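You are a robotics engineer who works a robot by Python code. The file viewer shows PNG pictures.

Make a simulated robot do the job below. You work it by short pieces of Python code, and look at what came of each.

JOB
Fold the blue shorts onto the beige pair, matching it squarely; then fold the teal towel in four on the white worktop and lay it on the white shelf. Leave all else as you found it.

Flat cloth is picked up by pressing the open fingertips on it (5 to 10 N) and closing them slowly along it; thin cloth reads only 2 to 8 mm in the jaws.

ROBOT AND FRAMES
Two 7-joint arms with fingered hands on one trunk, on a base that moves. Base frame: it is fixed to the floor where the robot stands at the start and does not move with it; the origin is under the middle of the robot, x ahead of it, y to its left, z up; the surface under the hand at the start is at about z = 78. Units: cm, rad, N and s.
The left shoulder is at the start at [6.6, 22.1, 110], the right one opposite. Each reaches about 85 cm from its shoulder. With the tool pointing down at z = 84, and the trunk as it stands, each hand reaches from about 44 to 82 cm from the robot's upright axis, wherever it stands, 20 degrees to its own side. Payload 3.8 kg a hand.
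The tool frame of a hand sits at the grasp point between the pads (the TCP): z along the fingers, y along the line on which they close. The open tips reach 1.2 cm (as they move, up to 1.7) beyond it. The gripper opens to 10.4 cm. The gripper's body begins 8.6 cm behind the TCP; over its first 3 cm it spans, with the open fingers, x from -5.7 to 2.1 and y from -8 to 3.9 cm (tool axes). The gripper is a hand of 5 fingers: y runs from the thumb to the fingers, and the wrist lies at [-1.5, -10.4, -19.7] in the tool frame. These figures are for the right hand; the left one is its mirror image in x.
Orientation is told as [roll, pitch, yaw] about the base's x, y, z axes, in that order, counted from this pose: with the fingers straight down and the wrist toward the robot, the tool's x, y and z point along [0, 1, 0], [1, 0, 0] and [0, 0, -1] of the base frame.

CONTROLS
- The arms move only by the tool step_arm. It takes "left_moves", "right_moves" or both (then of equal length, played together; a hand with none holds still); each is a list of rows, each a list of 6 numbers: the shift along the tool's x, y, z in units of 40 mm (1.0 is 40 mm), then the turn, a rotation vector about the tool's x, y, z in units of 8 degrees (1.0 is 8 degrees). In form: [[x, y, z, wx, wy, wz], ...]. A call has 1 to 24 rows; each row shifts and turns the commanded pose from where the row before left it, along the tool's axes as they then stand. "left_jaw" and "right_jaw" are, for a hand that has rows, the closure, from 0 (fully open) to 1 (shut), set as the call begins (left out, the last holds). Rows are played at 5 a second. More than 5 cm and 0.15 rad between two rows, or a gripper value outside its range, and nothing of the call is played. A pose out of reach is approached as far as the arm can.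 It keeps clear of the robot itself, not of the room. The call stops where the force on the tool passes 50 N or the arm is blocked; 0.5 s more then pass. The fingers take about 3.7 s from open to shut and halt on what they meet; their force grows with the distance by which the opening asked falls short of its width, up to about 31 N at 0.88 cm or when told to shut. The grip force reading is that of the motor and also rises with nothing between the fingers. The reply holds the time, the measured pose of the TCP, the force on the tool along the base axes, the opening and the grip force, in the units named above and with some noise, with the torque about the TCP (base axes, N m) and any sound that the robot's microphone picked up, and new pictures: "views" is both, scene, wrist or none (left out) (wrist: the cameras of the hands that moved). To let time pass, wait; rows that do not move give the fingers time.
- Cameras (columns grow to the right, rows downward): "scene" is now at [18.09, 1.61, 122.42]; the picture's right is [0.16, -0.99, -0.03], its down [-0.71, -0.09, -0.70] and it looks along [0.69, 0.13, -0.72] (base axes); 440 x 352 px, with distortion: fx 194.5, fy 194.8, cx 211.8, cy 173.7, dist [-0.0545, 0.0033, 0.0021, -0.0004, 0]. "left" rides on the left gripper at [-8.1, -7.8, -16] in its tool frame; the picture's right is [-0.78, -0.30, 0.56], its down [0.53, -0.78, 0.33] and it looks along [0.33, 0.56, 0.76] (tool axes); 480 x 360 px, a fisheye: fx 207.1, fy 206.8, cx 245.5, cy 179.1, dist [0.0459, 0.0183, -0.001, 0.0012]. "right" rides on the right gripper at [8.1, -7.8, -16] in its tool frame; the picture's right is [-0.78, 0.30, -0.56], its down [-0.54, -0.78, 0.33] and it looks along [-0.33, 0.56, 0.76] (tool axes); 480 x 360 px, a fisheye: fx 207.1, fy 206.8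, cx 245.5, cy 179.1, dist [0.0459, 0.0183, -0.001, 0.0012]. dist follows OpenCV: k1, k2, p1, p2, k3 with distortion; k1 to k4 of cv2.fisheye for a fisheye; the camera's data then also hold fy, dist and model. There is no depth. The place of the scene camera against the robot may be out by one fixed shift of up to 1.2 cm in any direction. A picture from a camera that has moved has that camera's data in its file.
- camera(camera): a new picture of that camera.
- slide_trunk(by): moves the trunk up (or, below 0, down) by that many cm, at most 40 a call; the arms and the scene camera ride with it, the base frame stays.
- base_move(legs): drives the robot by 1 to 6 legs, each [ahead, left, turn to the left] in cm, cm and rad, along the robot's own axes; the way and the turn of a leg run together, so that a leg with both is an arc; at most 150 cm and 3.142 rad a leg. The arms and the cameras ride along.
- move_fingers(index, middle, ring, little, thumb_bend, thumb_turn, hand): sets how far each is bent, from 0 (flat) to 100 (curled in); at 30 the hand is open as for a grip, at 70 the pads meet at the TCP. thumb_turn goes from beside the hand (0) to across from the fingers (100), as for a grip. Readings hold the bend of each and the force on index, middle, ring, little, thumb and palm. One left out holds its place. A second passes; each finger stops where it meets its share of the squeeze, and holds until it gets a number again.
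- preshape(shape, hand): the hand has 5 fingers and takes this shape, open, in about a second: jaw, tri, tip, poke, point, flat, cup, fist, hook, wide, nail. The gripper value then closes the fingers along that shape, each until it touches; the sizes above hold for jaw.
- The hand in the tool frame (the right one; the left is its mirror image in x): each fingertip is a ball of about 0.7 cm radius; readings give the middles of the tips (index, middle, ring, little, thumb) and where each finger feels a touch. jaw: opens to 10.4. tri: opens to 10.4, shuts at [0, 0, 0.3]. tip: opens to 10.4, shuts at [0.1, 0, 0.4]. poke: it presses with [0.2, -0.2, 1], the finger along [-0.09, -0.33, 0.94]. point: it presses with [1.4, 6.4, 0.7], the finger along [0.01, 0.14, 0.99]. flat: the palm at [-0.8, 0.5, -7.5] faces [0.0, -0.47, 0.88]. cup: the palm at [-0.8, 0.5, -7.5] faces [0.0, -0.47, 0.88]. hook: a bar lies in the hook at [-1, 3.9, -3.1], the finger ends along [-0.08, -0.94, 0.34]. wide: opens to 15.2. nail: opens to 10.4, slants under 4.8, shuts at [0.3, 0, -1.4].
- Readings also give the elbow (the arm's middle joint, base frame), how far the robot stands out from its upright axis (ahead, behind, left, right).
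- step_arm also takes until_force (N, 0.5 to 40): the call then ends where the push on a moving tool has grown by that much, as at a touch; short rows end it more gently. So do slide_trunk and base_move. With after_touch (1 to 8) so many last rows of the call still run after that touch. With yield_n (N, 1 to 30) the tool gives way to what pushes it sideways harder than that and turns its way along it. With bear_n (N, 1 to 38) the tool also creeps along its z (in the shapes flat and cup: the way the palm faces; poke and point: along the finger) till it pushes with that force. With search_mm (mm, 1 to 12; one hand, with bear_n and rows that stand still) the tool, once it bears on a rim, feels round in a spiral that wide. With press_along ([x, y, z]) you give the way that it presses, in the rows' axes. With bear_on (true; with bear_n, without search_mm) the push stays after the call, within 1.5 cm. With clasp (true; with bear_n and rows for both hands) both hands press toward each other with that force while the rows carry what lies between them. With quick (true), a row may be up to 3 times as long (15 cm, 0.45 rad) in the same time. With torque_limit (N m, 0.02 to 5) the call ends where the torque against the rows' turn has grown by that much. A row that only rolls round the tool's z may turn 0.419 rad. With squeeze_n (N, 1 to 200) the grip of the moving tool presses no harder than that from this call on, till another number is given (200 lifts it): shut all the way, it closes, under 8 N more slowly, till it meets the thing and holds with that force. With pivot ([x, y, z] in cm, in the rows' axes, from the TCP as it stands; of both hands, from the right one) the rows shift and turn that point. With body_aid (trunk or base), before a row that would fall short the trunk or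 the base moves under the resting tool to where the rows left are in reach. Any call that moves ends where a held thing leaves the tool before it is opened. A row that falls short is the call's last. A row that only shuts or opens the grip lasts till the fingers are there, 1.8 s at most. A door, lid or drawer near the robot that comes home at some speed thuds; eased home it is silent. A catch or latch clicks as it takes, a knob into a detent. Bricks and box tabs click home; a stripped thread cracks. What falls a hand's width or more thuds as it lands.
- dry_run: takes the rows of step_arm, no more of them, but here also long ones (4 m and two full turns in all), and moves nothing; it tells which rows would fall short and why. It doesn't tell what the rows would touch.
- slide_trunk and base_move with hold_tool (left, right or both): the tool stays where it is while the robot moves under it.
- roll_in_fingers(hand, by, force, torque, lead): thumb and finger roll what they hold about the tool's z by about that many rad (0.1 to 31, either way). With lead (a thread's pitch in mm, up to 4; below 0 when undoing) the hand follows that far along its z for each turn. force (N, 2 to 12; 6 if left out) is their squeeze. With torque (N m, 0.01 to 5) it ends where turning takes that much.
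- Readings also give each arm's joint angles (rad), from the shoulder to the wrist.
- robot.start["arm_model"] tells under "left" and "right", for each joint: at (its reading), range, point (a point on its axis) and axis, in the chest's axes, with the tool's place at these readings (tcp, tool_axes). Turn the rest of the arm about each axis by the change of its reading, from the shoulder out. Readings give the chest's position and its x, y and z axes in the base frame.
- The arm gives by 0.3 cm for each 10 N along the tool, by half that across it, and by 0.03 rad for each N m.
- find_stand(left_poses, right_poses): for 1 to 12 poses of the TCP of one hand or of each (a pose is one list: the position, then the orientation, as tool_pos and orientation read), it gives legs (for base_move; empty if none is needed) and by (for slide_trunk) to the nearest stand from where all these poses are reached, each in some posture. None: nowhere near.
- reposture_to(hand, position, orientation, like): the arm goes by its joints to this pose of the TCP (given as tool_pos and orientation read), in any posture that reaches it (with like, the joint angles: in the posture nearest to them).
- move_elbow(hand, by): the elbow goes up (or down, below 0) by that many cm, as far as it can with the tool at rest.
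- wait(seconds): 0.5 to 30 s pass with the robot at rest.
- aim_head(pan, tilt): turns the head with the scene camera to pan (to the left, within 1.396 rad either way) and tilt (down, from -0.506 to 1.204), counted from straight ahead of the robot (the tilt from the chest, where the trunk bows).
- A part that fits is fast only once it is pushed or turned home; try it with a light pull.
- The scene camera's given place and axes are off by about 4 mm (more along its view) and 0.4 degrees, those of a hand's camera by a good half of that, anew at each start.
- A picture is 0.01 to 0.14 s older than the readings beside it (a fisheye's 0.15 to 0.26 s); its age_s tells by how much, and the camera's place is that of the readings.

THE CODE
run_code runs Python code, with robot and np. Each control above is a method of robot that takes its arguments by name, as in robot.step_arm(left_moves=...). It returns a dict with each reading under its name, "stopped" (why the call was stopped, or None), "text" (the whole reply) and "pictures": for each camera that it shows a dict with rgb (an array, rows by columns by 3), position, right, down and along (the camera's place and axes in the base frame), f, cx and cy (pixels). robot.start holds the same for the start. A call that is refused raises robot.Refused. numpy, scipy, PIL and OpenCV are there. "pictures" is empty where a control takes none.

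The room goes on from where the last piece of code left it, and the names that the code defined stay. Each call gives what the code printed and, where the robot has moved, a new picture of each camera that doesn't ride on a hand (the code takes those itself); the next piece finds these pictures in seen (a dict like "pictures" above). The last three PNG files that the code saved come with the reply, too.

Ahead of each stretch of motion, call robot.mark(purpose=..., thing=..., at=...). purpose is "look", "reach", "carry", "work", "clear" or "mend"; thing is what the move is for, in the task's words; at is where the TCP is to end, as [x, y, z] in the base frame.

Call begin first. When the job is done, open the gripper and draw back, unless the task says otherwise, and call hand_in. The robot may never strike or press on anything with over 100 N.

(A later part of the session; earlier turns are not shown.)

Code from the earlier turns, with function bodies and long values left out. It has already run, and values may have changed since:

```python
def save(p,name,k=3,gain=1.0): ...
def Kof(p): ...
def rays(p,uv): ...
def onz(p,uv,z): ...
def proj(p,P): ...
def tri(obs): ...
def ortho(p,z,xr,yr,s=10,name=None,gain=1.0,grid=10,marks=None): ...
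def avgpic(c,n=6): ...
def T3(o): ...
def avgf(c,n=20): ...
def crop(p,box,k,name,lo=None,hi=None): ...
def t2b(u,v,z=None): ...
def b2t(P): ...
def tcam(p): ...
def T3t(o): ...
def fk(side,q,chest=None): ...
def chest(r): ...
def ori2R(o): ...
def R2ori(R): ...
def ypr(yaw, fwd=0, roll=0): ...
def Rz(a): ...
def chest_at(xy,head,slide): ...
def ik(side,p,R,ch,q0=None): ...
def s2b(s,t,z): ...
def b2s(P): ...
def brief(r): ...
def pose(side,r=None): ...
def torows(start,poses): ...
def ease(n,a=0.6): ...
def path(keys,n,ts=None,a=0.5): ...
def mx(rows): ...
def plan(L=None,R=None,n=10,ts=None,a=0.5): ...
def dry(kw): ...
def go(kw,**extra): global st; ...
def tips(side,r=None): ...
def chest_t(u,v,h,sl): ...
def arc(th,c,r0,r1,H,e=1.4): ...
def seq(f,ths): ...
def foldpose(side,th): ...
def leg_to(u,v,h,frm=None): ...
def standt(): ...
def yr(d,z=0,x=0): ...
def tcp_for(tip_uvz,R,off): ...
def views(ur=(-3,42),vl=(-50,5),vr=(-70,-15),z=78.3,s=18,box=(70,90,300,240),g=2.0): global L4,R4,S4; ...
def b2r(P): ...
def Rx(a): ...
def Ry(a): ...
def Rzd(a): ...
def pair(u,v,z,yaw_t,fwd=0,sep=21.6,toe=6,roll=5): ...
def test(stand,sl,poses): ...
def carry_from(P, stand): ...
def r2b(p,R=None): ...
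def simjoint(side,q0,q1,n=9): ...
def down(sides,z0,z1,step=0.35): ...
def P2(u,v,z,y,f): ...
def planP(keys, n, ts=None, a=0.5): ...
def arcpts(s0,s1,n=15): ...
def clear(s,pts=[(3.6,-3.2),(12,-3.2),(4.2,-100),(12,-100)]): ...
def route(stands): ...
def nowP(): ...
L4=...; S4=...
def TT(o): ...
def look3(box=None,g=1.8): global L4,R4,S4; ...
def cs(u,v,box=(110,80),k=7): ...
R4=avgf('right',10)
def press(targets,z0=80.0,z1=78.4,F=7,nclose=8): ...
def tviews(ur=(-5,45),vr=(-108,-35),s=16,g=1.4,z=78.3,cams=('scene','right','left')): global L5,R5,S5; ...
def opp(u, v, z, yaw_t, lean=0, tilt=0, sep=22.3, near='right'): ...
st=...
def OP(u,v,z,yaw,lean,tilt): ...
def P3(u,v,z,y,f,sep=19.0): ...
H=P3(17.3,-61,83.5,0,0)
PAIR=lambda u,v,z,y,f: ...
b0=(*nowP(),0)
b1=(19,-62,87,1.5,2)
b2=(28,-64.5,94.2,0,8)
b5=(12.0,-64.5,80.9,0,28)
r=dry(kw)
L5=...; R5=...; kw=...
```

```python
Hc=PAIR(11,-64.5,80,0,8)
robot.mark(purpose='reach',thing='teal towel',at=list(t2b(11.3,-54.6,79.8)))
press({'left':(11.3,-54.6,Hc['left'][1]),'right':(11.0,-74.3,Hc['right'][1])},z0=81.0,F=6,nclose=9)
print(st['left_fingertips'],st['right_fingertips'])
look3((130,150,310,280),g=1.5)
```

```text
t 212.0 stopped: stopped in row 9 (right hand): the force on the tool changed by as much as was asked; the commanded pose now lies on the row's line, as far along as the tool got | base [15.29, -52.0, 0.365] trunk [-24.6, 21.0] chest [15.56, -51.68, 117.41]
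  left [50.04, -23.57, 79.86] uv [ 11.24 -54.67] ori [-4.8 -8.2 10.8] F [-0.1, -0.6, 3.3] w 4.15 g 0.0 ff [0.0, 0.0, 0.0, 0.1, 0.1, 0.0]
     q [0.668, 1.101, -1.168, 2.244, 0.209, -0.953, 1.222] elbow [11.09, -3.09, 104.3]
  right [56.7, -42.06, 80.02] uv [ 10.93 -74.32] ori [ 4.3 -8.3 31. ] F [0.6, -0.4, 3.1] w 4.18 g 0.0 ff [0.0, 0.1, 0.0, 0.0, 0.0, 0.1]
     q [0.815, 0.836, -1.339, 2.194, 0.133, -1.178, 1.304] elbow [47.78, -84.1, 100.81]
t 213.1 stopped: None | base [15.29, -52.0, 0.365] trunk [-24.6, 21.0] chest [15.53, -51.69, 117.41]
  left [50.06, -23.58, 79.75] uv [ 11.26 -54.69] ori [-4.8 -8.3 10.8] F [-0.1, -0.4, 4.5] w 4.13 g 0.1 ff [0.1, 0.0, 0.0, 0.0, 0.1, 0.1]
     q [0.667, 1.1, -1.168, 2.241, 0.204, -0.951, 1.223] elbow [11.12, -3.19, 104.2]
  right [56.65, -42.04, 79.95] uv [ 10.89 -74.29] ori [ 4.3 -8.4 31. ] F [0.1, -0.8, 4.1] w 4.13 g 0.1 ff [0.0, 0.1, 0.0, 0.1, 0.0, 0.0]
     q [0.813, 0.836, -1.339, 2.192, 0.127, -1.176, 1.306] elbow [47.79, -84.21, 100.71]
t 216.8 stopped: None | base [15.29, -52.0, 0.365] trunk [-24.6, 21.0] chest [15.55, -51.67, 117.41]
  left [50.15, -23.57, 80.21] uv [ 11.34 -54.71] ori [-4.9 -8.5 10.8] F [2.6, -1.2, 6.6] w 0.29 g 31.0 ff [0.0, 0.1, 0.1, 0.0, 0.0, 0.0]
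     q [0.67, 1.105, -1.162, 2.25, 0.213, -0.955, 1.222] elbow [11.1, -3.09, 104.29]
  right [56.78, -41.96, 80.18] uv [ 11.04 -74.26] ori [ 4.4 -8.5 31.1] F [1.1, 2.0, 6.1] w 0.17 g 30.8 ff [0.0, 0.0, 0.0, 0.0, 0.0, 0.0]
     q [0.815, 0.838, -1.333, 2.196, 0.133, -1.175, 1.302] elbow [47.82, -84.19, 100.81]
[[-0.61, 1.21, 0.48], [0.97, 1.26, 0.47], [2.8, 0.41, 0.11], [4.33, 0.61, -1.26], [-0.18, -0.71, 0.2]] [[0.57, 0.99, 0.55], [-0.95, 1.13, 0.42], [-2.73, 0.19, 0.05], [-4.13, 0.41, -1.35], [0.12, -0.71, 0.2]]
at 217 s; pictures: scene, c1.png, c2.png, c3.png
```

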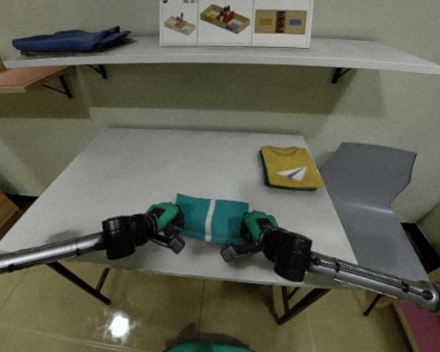

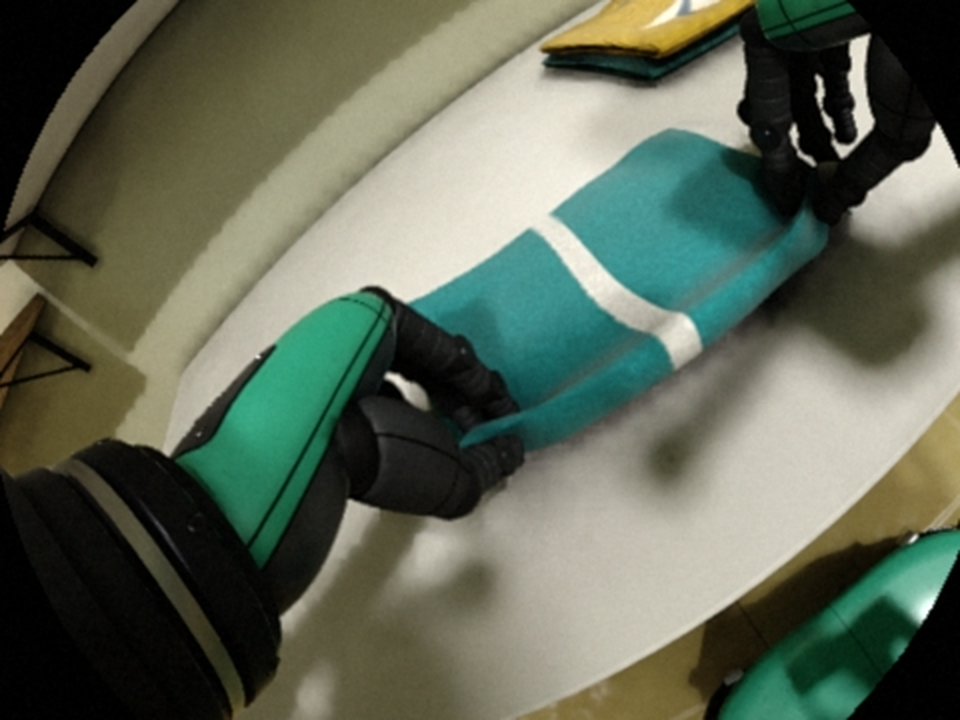

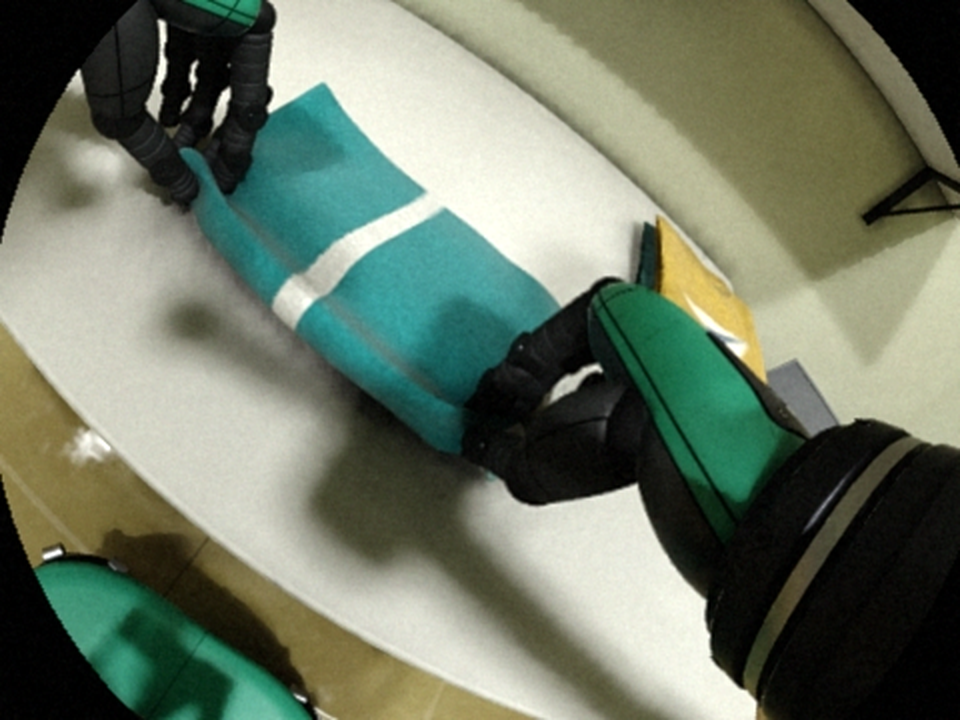

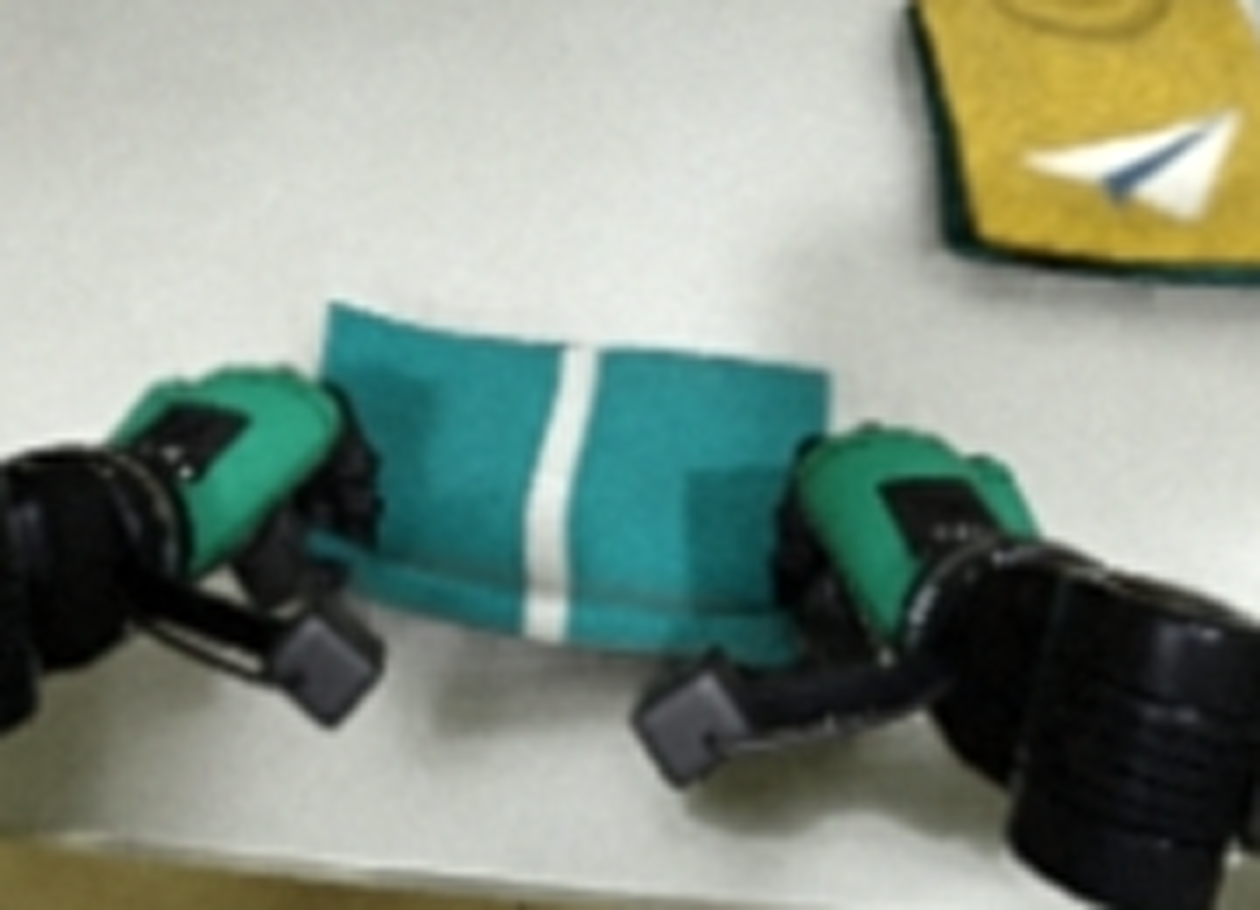

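```python
PAIR=lambda u,v,z,y,f: P3(u,v,z,y,f,sep=19.6)
c0=(*nowP(),8); print(c0)
c1=(15,-65,88,0,12);c2=(22,-68.5,100,0,22);c3=(24,-71,114,0,35)
robot.mark(purpose='carry',thing='teal towel',at=list(PAIR(43,-105,121.5,0,35)['left'][0]))
kw=planP([c0,c1,c2,c3],16,a=0.6)
r=dry(kw)
if r['text'].startswith('every'):
    go(kw)
    if st['stopped'] is None:
        st=robot.slide_trunk(by=20.9); brief(st)
    look3(g=1.5)
```

```text
(np.float64(11.193936115937708), np.float64(-64.48464347604246), np.float64(80.195), np.float64(-0.8746499130339629), 8)
{'left_moves': (np.float64(3.91), np.float64(0.049)), 'right_moves': (np.float64(3.91), np.float64(0.049))}
every row is in reach
left fingertips at the last pose, as now bent (base frame): [[65.8, -25.7, 113.8], [65.5, -24.1, 113.9], [64.4, -22.4, 113.7], [63.6, -21.0, 114.9], [64.0, -25.5, 113.0]]
right fingertips at the last pose, as now bent (base frame): [[72.1, -42.4, 113.6], [73.0, -43.7, 113.8], [73.1, -45.7, 113.7], [73.3, -47.3, 114.8], [71.0, -43.7, 112.9]]
t 220.4 stopped: None | base [15.29, -52.0, 0.365] trunk [-24.6, 21.0] chest [15.64, -51.64, 117.35]
  left [64.49, -25.22, 113.55] uv [ 24.17 -61.32] ori [  1.1 -34.    8.5] F [1.4, -2.6, 0.0] w 0.12 g 31.3 ff [0.0, 0.0, 0.0, 0.0, 0.0, 0.0]
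     q [1.293, 0.752, -0.927, 2.171, 0.469, -1.339, 0.958] elbow [25.3, -4.71, 109.69]
  right [71.45, -43.51, 113.51] uv [ 24.22 -80.89] ori [ -0.7 -33.6  32.2] F [-0.3, 0.8, -0.6] w 0.0 g 31.1 ff [0.0, 0.0, 0.0, 0.1, 0.0, 0.0]
     q [1.316, 0.953, -0.932, 2.213, 0.579, -1.225, 0.972] elbow [52.2, -85.3, 111.69]
t 223.6 stopped: None | base [15.29, -52.0, 0.365] trunk [-45.5, 0.1] chest [12.47, -52.82, 138.56]
  left [64.52, -25.23, 134.3] uv [ 24.2  -61.34] ori [  1.1 -34.3   8.3] F [1.6, -2.9, 0.2] w 0.12 g 31.0 ff [0.0, 0.0, 0.0, 0.0, 0.1, 0.0]
     q [0.904, 0.501, -0.639, 2.056, 0.314, -1.353, 0.656] elbow [24.59, -11.19, 124.1]
  right [71.49, -43.51, 134.2] uv [ 24.26 -80.91] ori [ -0.7 -33.8  32.3] F [-0.3, 1.0, -0.5] w 0.0 g 30.9 ff [0.0, 0.0, 0.0, 0.1, 0.1, 0.0]
     q [0.899, 0.693, -0.609, 2.093, 0.449, -1.278, 0.686] elbow [48.92, -81.2, 125.8]
at 224 s; pictures: scene, c1.png, c2.png, c3.png
```

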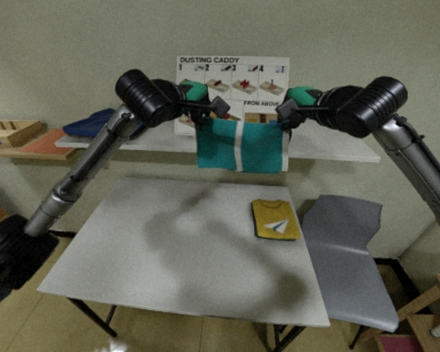

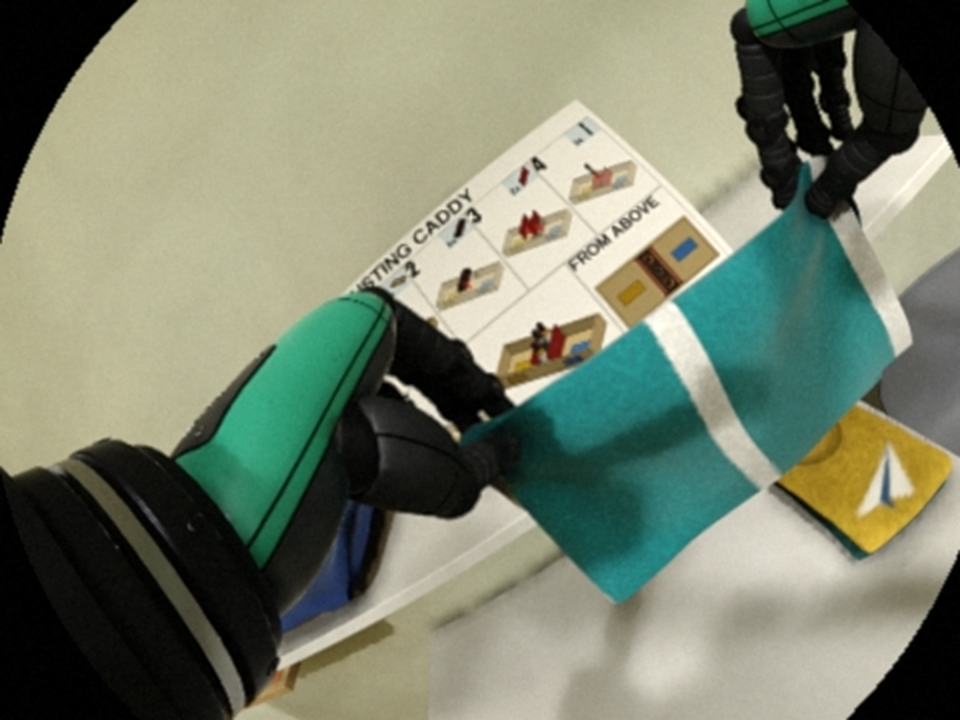

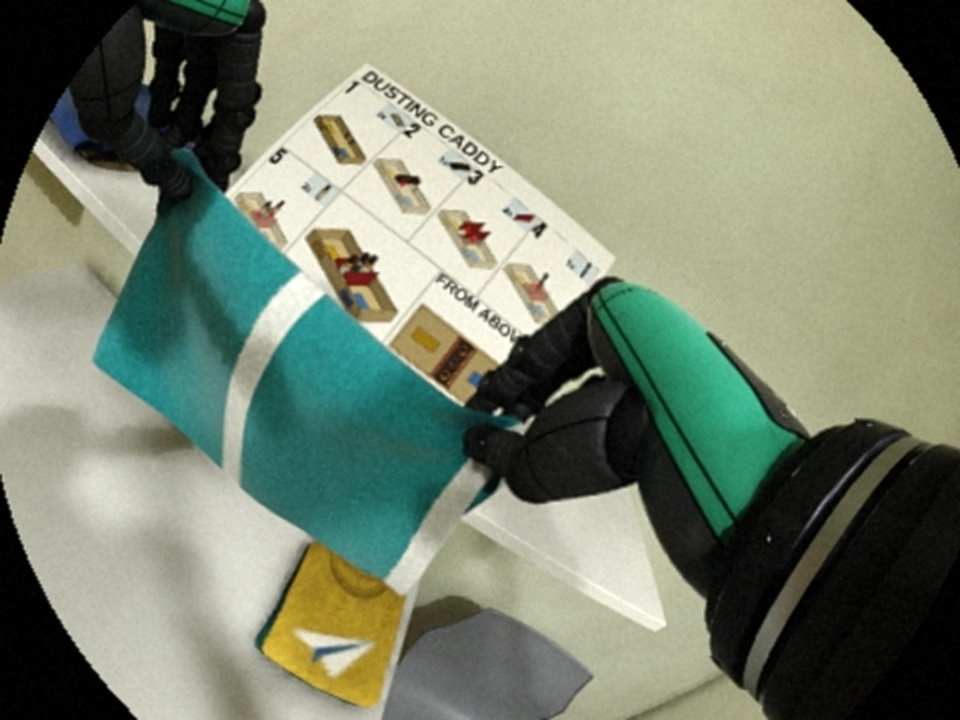

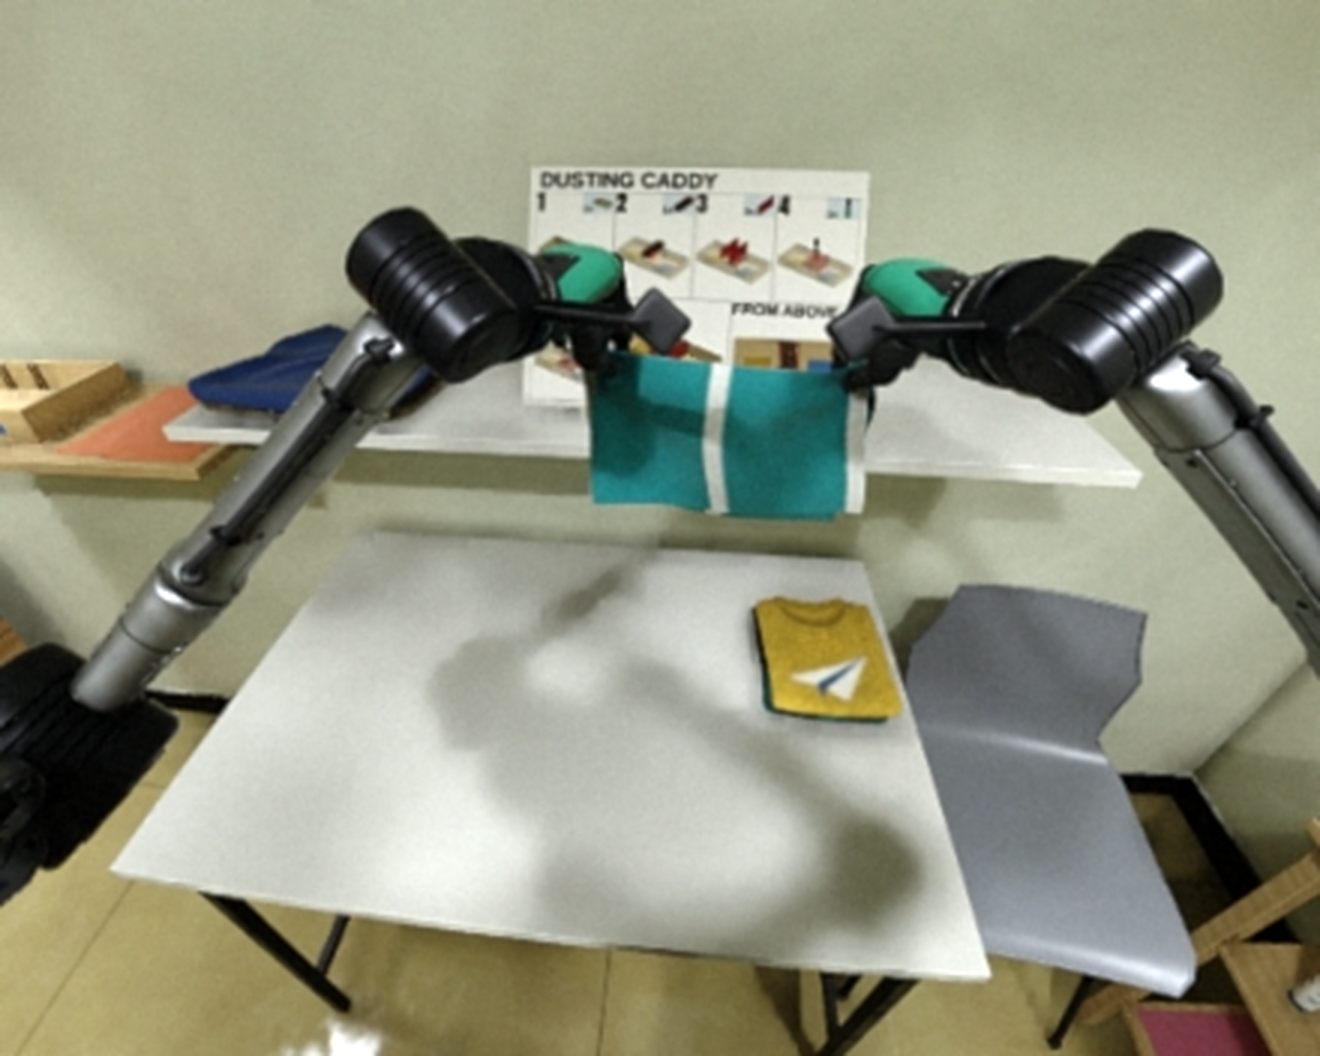

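```python
print(TT([(R4,(665,624),2),(S4,(1141,476),3)]))
print(TT([(L4,(577,100),2),(S4,(869,173),3),(R4,(615,258),2)]))
print(onz(tcam(R4),(665/2,624/2),119), onz(tcam(S4),(1141/3,476/3),119))
print(standt(), nowP())
```

```text
(array([  37.2 , -118.56,  119.8 ]), [0.79, 0.79])
(array([ 57.61, -86.88, 145.31]), [0.55, 0.33, 0.7])
[[  39.4  -121.81  119.  ]] [[  36.91 -118.44  119.  ]]
[-31.32 -68.98   0.21] (np.float64(24.227965199938264), np.float64(-71.12555537407479), np.float64(134.25), np.float64(0.1714001993445322))
at 224 s; pictures: none, as the robot has not moved
```

```python
look3()
```

```text
at 225 s; pictures: c1.png, c2.png, c3.png
```

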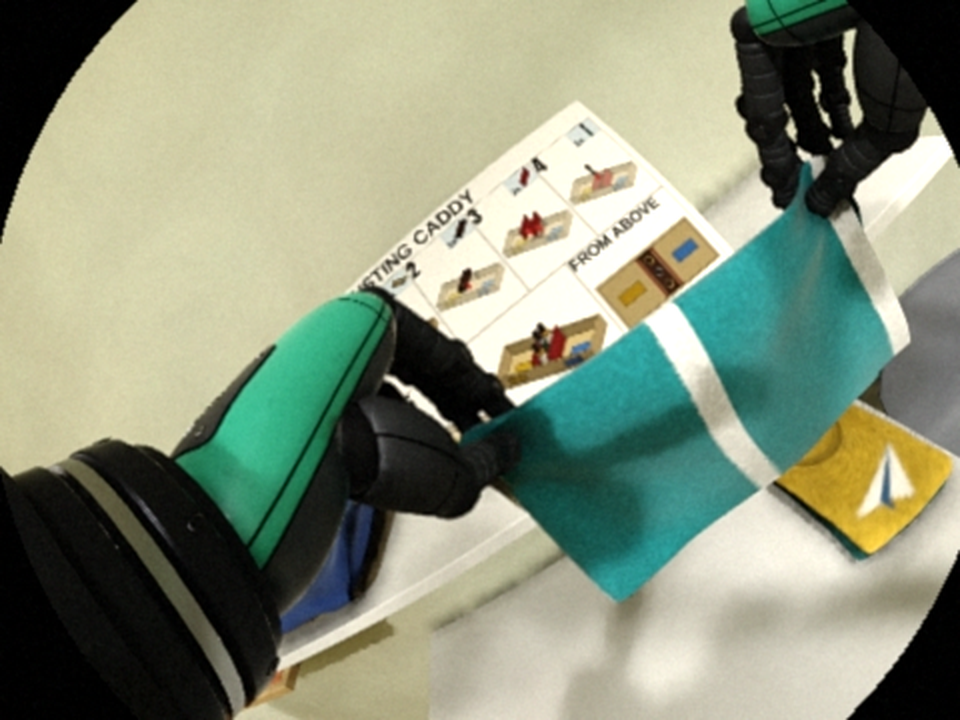

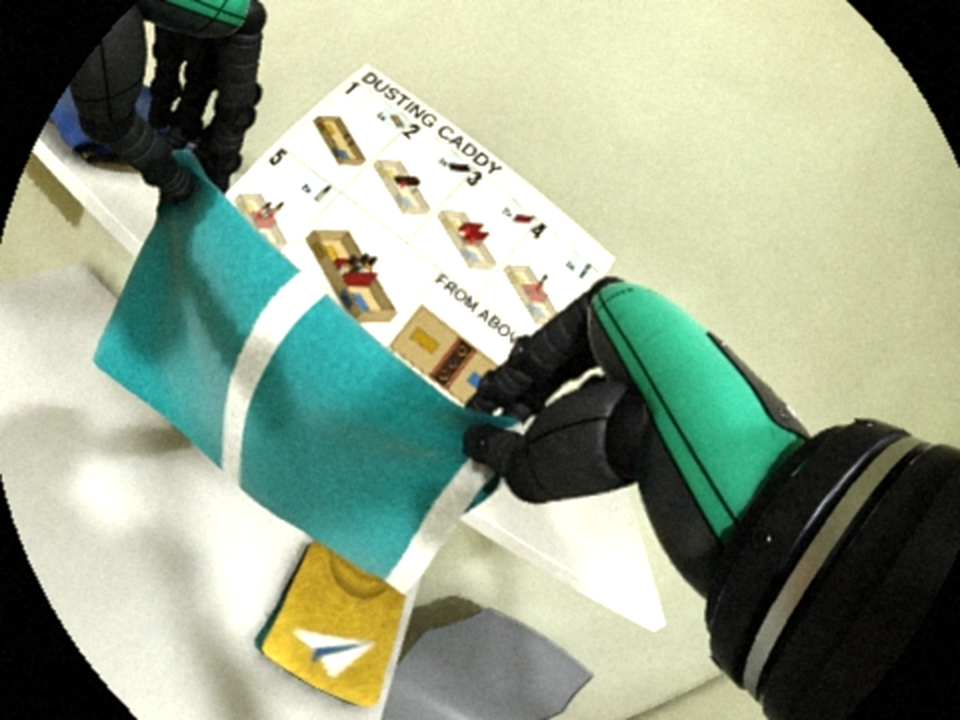

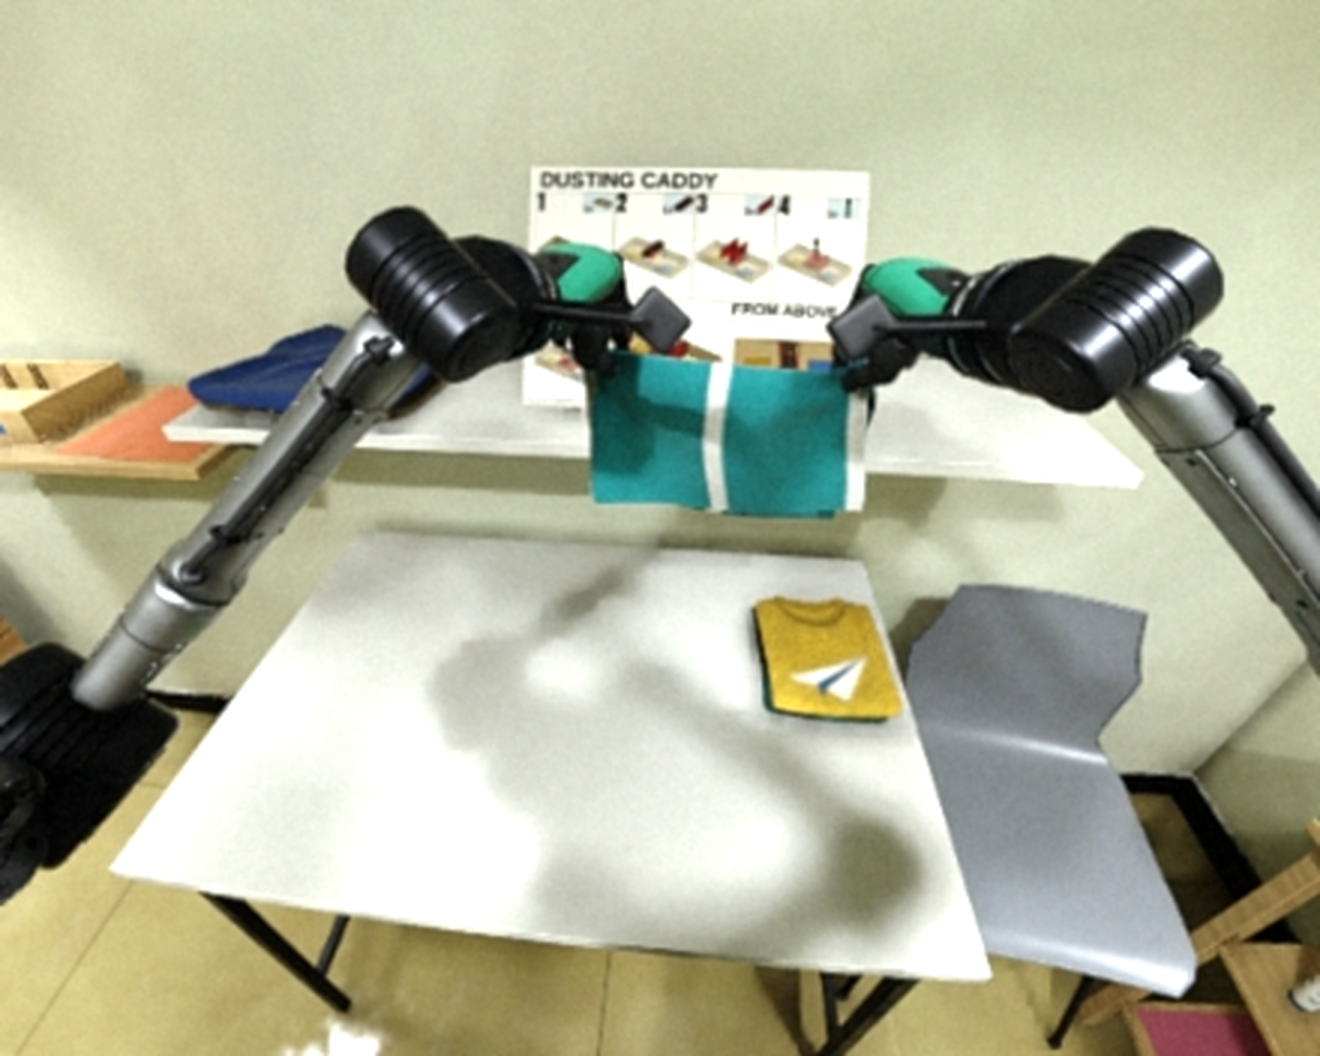

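```python
print(st['text'][:1500])
for stand in [(-23.5,-102,0),(-23.5,-104.5,0),(-25,-104.5,0)]:
    try:
        test(stand,0,[PAIR(32,-104.5,134.3,0,34),PAIR(45,-104.8,135,0,42),PAIR(55,-104.8,133.5,0,45),PAIR(49,-104.8,127,0,38),PAIR(42.5,-104.8,121.9,0,32),PAIR(39,-104.8,126,0,32),PAIR(28,-104.8,128,0,32)])
    except Exception as e: print(e)
route([(-23.5,-104.5,0)])
```

```text
clock: 223.6
left_tool_pos: [64.52, -25.23, 134.3]
left_orientation: [0.019, -0.599, 0.145]
left_wrist_force: [1.6, -2.9, 0.2]
left_torque: [0.11, 0.19, 0.22]
left_width: 0.12
left_gripper_force: 31.0
left_shape: jaw
left_bend: [63.0, 67.0, 71.0, 71.0, 69.0, 100.0]
left_finger forces: [0.0, 0.0, 0.0, 0.0, 0.1, 0.0]
left_fingertips: [[-0.59, 1.29, 0.64], [1.26, 1.15, 0.41], [2.79, 0.33, 0.07], [4.28, 0.56, -1.23], [-0.25, -0.71, 0.16]]
left_joint angles: [0.904, 0.501, -0.639, 2.056, 0.314, -1.353, 0.656]
left_elbow: [24.59, -11.19, 124.1]
right_tool_pos: [71.49, -43.51, 134.2]
right_orientation: [-0.012, -0.59, 0.564]
right_wrist_force: [-0.3, 1.0, -0.5]
right_torque: [0.03, 0.01, 0.03]
right_width: 0.0
right_gripper_force: 30.9
right_shape: jaw
right_bend: [64.0, 67.0, 71.0, 72.0, 70.0, 100.0]
right_finger forces: [0.0, 0.0, 0.0, 0.1, 0.1, 0.0]
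right_fingertips: [[0.62, 1.01, 0.56], [-1.26, 1.13, 0.49], [-2.7, 0.06, 0.12], [-4.2, 0.25, -1.27], [0.11, -0.47, 0.24]]
right_joint angles: [0.899, 0.693, -0.609, 2.093, 0.449, -1.278, 0.686]
right_elbow: [48.92, -81.2, 125.8]
trunk travel left (down, up): [-45.5, 0.1]
robot x, y, heading: [15.29, -52.0, 0.365]
stands out: [59.0, 39.0, 42.0, 47.0]
chest position: [12.47, -52.82, 138.56]
chest axes: [[0.934, 0.3574, -0.0004], [-0.3574, 0.934, -0.0001], [0.0003, 0.0002, 1.0]]
head pan, tilt: [0.101, 0.648]
stops so far: 1
stand (-23.5, -102, 0) 0
    [ 1.83  0.15 -0.41  1.62  0.49 -1.86  0.42] 0.0 [ 1.81  0.26 -0.35  1.66  0.57 -1.85  0.37] 0.0
    [ 1.84  0.1  -0.44  1.23  0.38 -1.39  0.27] 0.0 [ 1.82  0.2  -0.39  1.28  0.46 -1.4   0.2 ] 0.0
    [ 1.98  0.01 -0.49  0.68  0.42 -0.96  0.16] 0.0 [ 1.94  0.11 -0.45  0.76  0.49 -1.    0.06] 0.0
    [ 1.7   0.1  -0.45  1.22  0.36 -1.31  0.27] 0.0 [ 1.67  0.2  -0.4   1.27  0.45 -1.31  0.19] 0.0
    [ 1.52  0.16 -0.43  1.57  0.37 -1.56  0.35] 0.0 [ 1.49  0.27 -0.37  1.61  0.47 -1.55  0.29] 0.0
    [ 1.62  0.16 -0.43  1.61  0.41 -1.67  0.38] 0.0 [ 1.59  0.27 -0.36  1.65  0.51 -1.67  0.32] 0.0
    [ 1.67  0.2  -0.42  1.91  0.51 -1.98  0.53] 0.0 [ 1.63  0.31 -0.31  1.95  0.6  -1.98  0.45] 0.0
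stand (-23.5, -104.5, 0) 0
    [ 1.82  0.2  -0.38  1.64  0.53 -1.86  0.4 ] 0.0 [ 1.82  0.2  -0.38  1.64  0.53 -1.86  0.4 ] 0.0
    [ 1.83  0.14 -0.42  1.26  0.42 -1.39  0.24] 0.0 [ 1.83  0.16 -0.41  1.26  0.43 -1.39  0.24] 0.0
    [ 1.96  0.05 -0.47  0.73  0.45 -0.98  0.12] 0.0 [ 1.96  0.06 -0.47  0.73  0.46 -0.99  0.11] 0.0
    [ 1.68  0.15 -0.42  1.25  0.4  -1.31  0.24] 0.0 [ 1.68  0.16 -0.42  1.25  0.41 -1.31  0.23] 0.0
    [ 1.51  0.21 -0.4   1.6   0.41 -1.56  0.33] 0.0 [ 1.51  0.22 -0.4   1.6   0.42 -1.56  0.32] 0.0
    [ 1.6   0.21 -0.4   1.63  0.45 -1.67  0.35] 0.0 [ 1.6   0.22 -0.39  1.63  0.46 -1.67  0.35] 0.0
    [ 1.65  0.25 -0.37  1.93  0.55 -1.98  0.5 ] 0.0 [ 1.65  0.26 -0.36  1.94  0.56 -1.98  0.49] 0.0
stand (-25, -104.5, 0) 0
    [ 1.82  0.2  -0.39  1.59  0.52 -1.82  0.38] 0.0 [ 1.82  0.2  -0.39  1.59  0.52 -1.82  0.38] 0.0
    [ 1.85  0.13 -0.43  1.18  0.42 -1.34  0.23] 0.0 [ 1.85  0.14 -0.42  1.19  0.43 -1.34  0.22] 0.0
    [ 2.04  0.02 -0.5   0.53  0.5  -0.89  0.07] 0.0 [ 2.04  0.03 -0.49  0.54  0.51 -0.89  0.06] 0.0
    [ 1.71  0.13 -0.43  1.16  0.4  -1.26  0.22] 0.0 [ 1.71  0.14 -0.43  1.17  0.41 -1.26  0.21] 0.0
    [ 1.53  0.2  -0.41  1.53  0.41 -1.51  0.31] 0.0 [ 1.52  0.21 -0.4   1.53  0.42 -1.51  0.3 ] 0.0
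    [ 1.62  0.2  -0.4   1.57  0.45 -1.63  0.34] 0.0 [ 1.61  0.21 -0.4   1.57  0.46 -1.63  0.33] 0.0
    [ 1.64  0.23 -0.36  1.89  0.51 -1.95  0.46] 0.0 [ 1.64  0.24 -0.36  1.9   0.53 -1.94  0.46] 0.0
[  7.75 -35.53  -0.  ] [15. 14. 13. 12. 11. 10. 10.  9.  8.  8.  7.  6.  5.  5.  5.]
at 225 s; pictures: none, as the robot has not moved
```

```python
robot.mark(purpose='carry',thing='teal towel',at=list(map(float,t2b(42.5,-104.8,121.9))))
st=robot.base_move(legs=route([(-23.7,-102.6,0)])); brief(st)
print(standt(),nowP())
look3()
```

```text
[  7.55 -33.63  -0.  ] [16. 14. 13. 12. 11. 10. 10.  9.  8.  8.  7.  6.  6.  5.  5.]
t 231.9 stopped: stopped in leg 1: the robot was blocked (the scanner: something stands in the base's way); the commanded pose is now the measured one | base [32.6, -77.27, 0.355] trunk [-45.6, 0.1] chest [29.49, -78.76, 138.5]
  left [81.73, -51.57, 134.41] uv [ 30.99 -92.07] ori [  1.4 -33.7   7.6] F [1.7, -3.2, 0.3] w 0.12 g 31.1 ff [0.0, 0.0, 0.0, 0.1, 0.1, 0.0]
     q [0.916, 0.497, -0.639, 2.049, 0.325, -1.367, 0.649] elbow [42.2, -37.19, 124.3]
  right [88.54, -69.9, 134.32] uv [  30.88 -111.62] ori [ -0.8 -33.8  31.9] F [-0.3, 1.1, -0.6] w 0.0 g 30.7 ff [0.0, 0.0, 0.1, 0.1, 0.0, 0.1]
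     q [0.904, 0.693, -0.609, 2.094, 0.452, -1.281, 0.686] elbow [65.69, -107.3, 125.91]
[-24.06 -98.74  -0.36] (np.float64(30.932757191813785), np.float64(-101.84356132084294), np.float64(134.365), np.float64(-0.31885606004722433))
at 232 s; pictures: scene, c1.png, c2.png, c3.png
```

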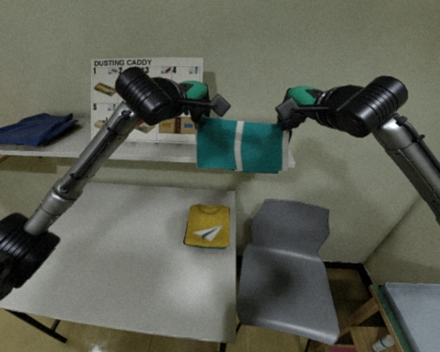

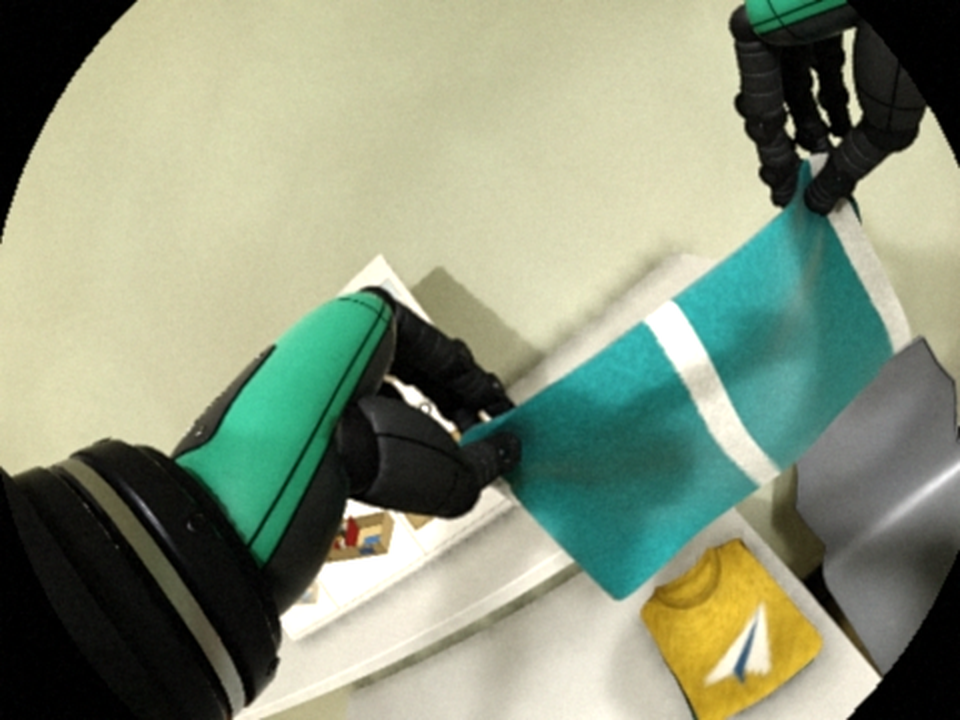

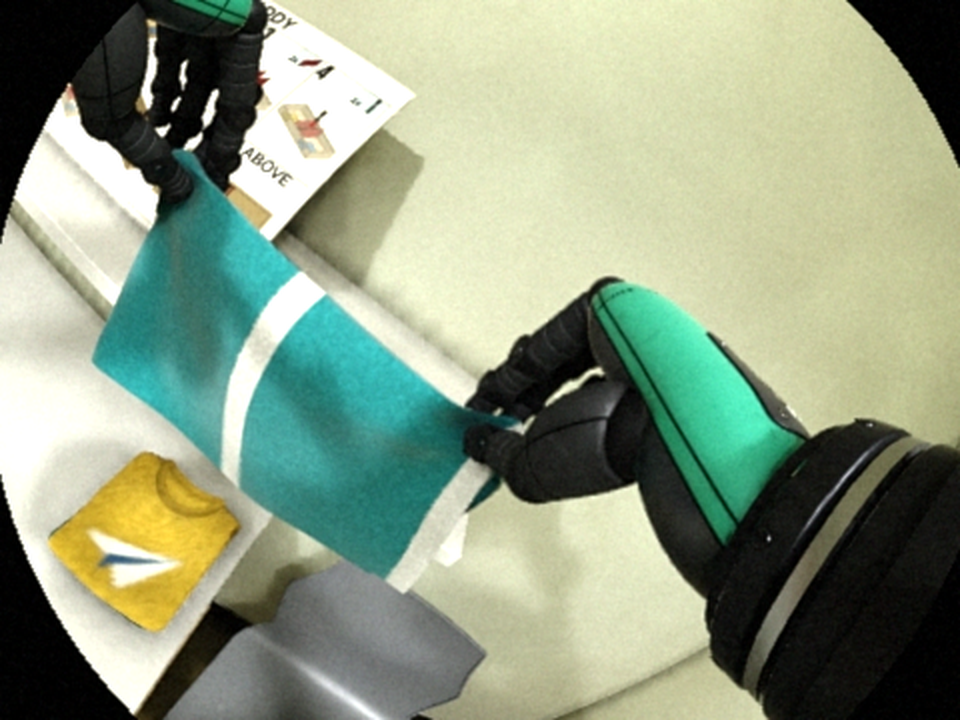

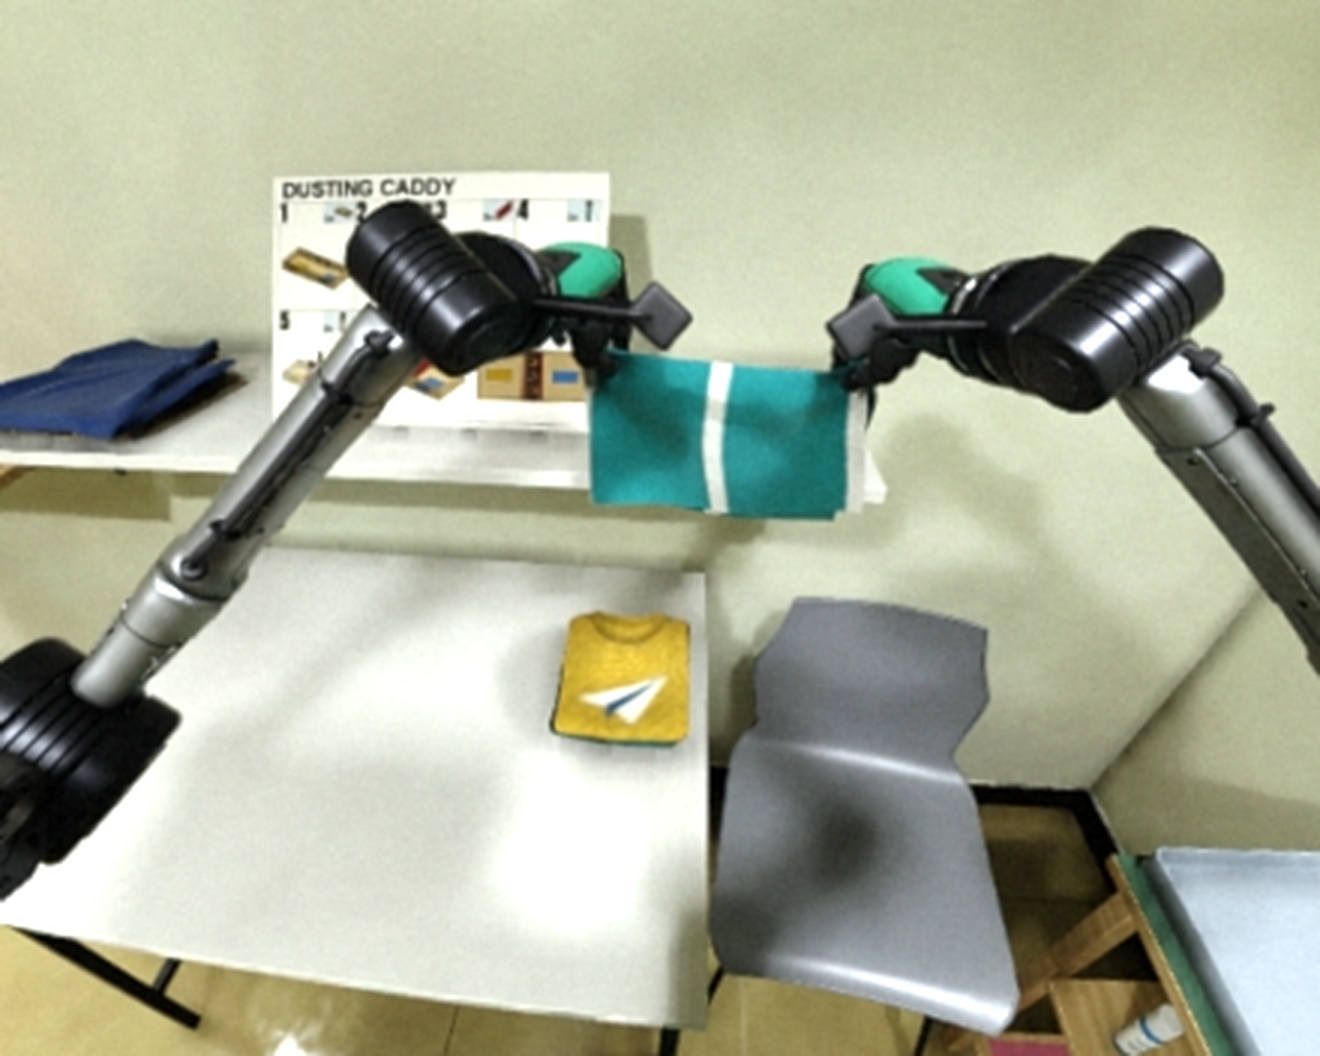

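```python
print('card TR',TT([(L4,(381,255),2),(S4,(609,173),3),(R4,(415,95),2)]))
print('shelf corner top',onz(tcam(S4),(886/3-.33,491/3-.33),119),onz(tcam(R4),(462/2-.25,553/2-.25),119))
print('shelf corner bot',onz(tcam(S4),(886/3-.33,501/3-.33),117),onz(tcam(R4),(449/2-.25,566/2-.25),117))
print('shelf corner tri',TT([(S4,(886,491),3),(R4,(462,553),2)]),TT([(S4,(886,501),3),(R4,(449,566),2)]))
print('shelf back corner',onz(tcam(L4),(682/2-.25,253/2-.25),119))
print('towel BL',TT([(L4,(619,601),2),(S4,(594,502),3),(R4,(94,359),2)]))
print('towel BR',TT([(L4,(910,341),2),(S4,(863,511),3),(R4,(404,592),2)]))
print('towel TL',TT([(L4,(460,438),2),(R4,(180,150),2)]))
print('towel TR',TT([(L4,(822,155),2),(R4,(522,424),2)]))
crop(R4,(180,190,290,310),9,'c1.png',0,150)
crop(L4,(200,170,320,310),8,'c2.png',0,150)
crop(S4,(180,100,310,180),10,'c3.png',0,150)
```

```text
card TR (array([ 62.48, -87.82, 145.2 ]), [0.24, 0.59, 0.47])
shelf corner top [[  37.14 -119.06  119.  ]] [[  39.53 -120.57  119.  ]]
shelf corner bot [[  38.26 -119.84  117.  ]] [[  39.28 -120.67  117.  ]]
shelf corner tri (array([  43.04, -121.98,  115.42]), [0.59, 0.59]) (array([  40.59, -121.1 ,  115.55]), [0.32, 0.32])
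shelf back corner [[  67.7 -119.2  119. ]]
towel BL (array([ 30.52, -89.74, 120.02]), [0.55, 0.21, 0.45])
towel BR (array([  30.03, -114.96,  121.4 ]), [0.6, 0.3, 0.74])
towel TL (array([ 31.97, -90.24, 135.22]), [0.11, 0.11])
towel TR (array([  29.19, -111.9 ,  136.13]), [0.54, 0.54])
at 232 s; pictures: c1.png, c2.png, c3.png
```

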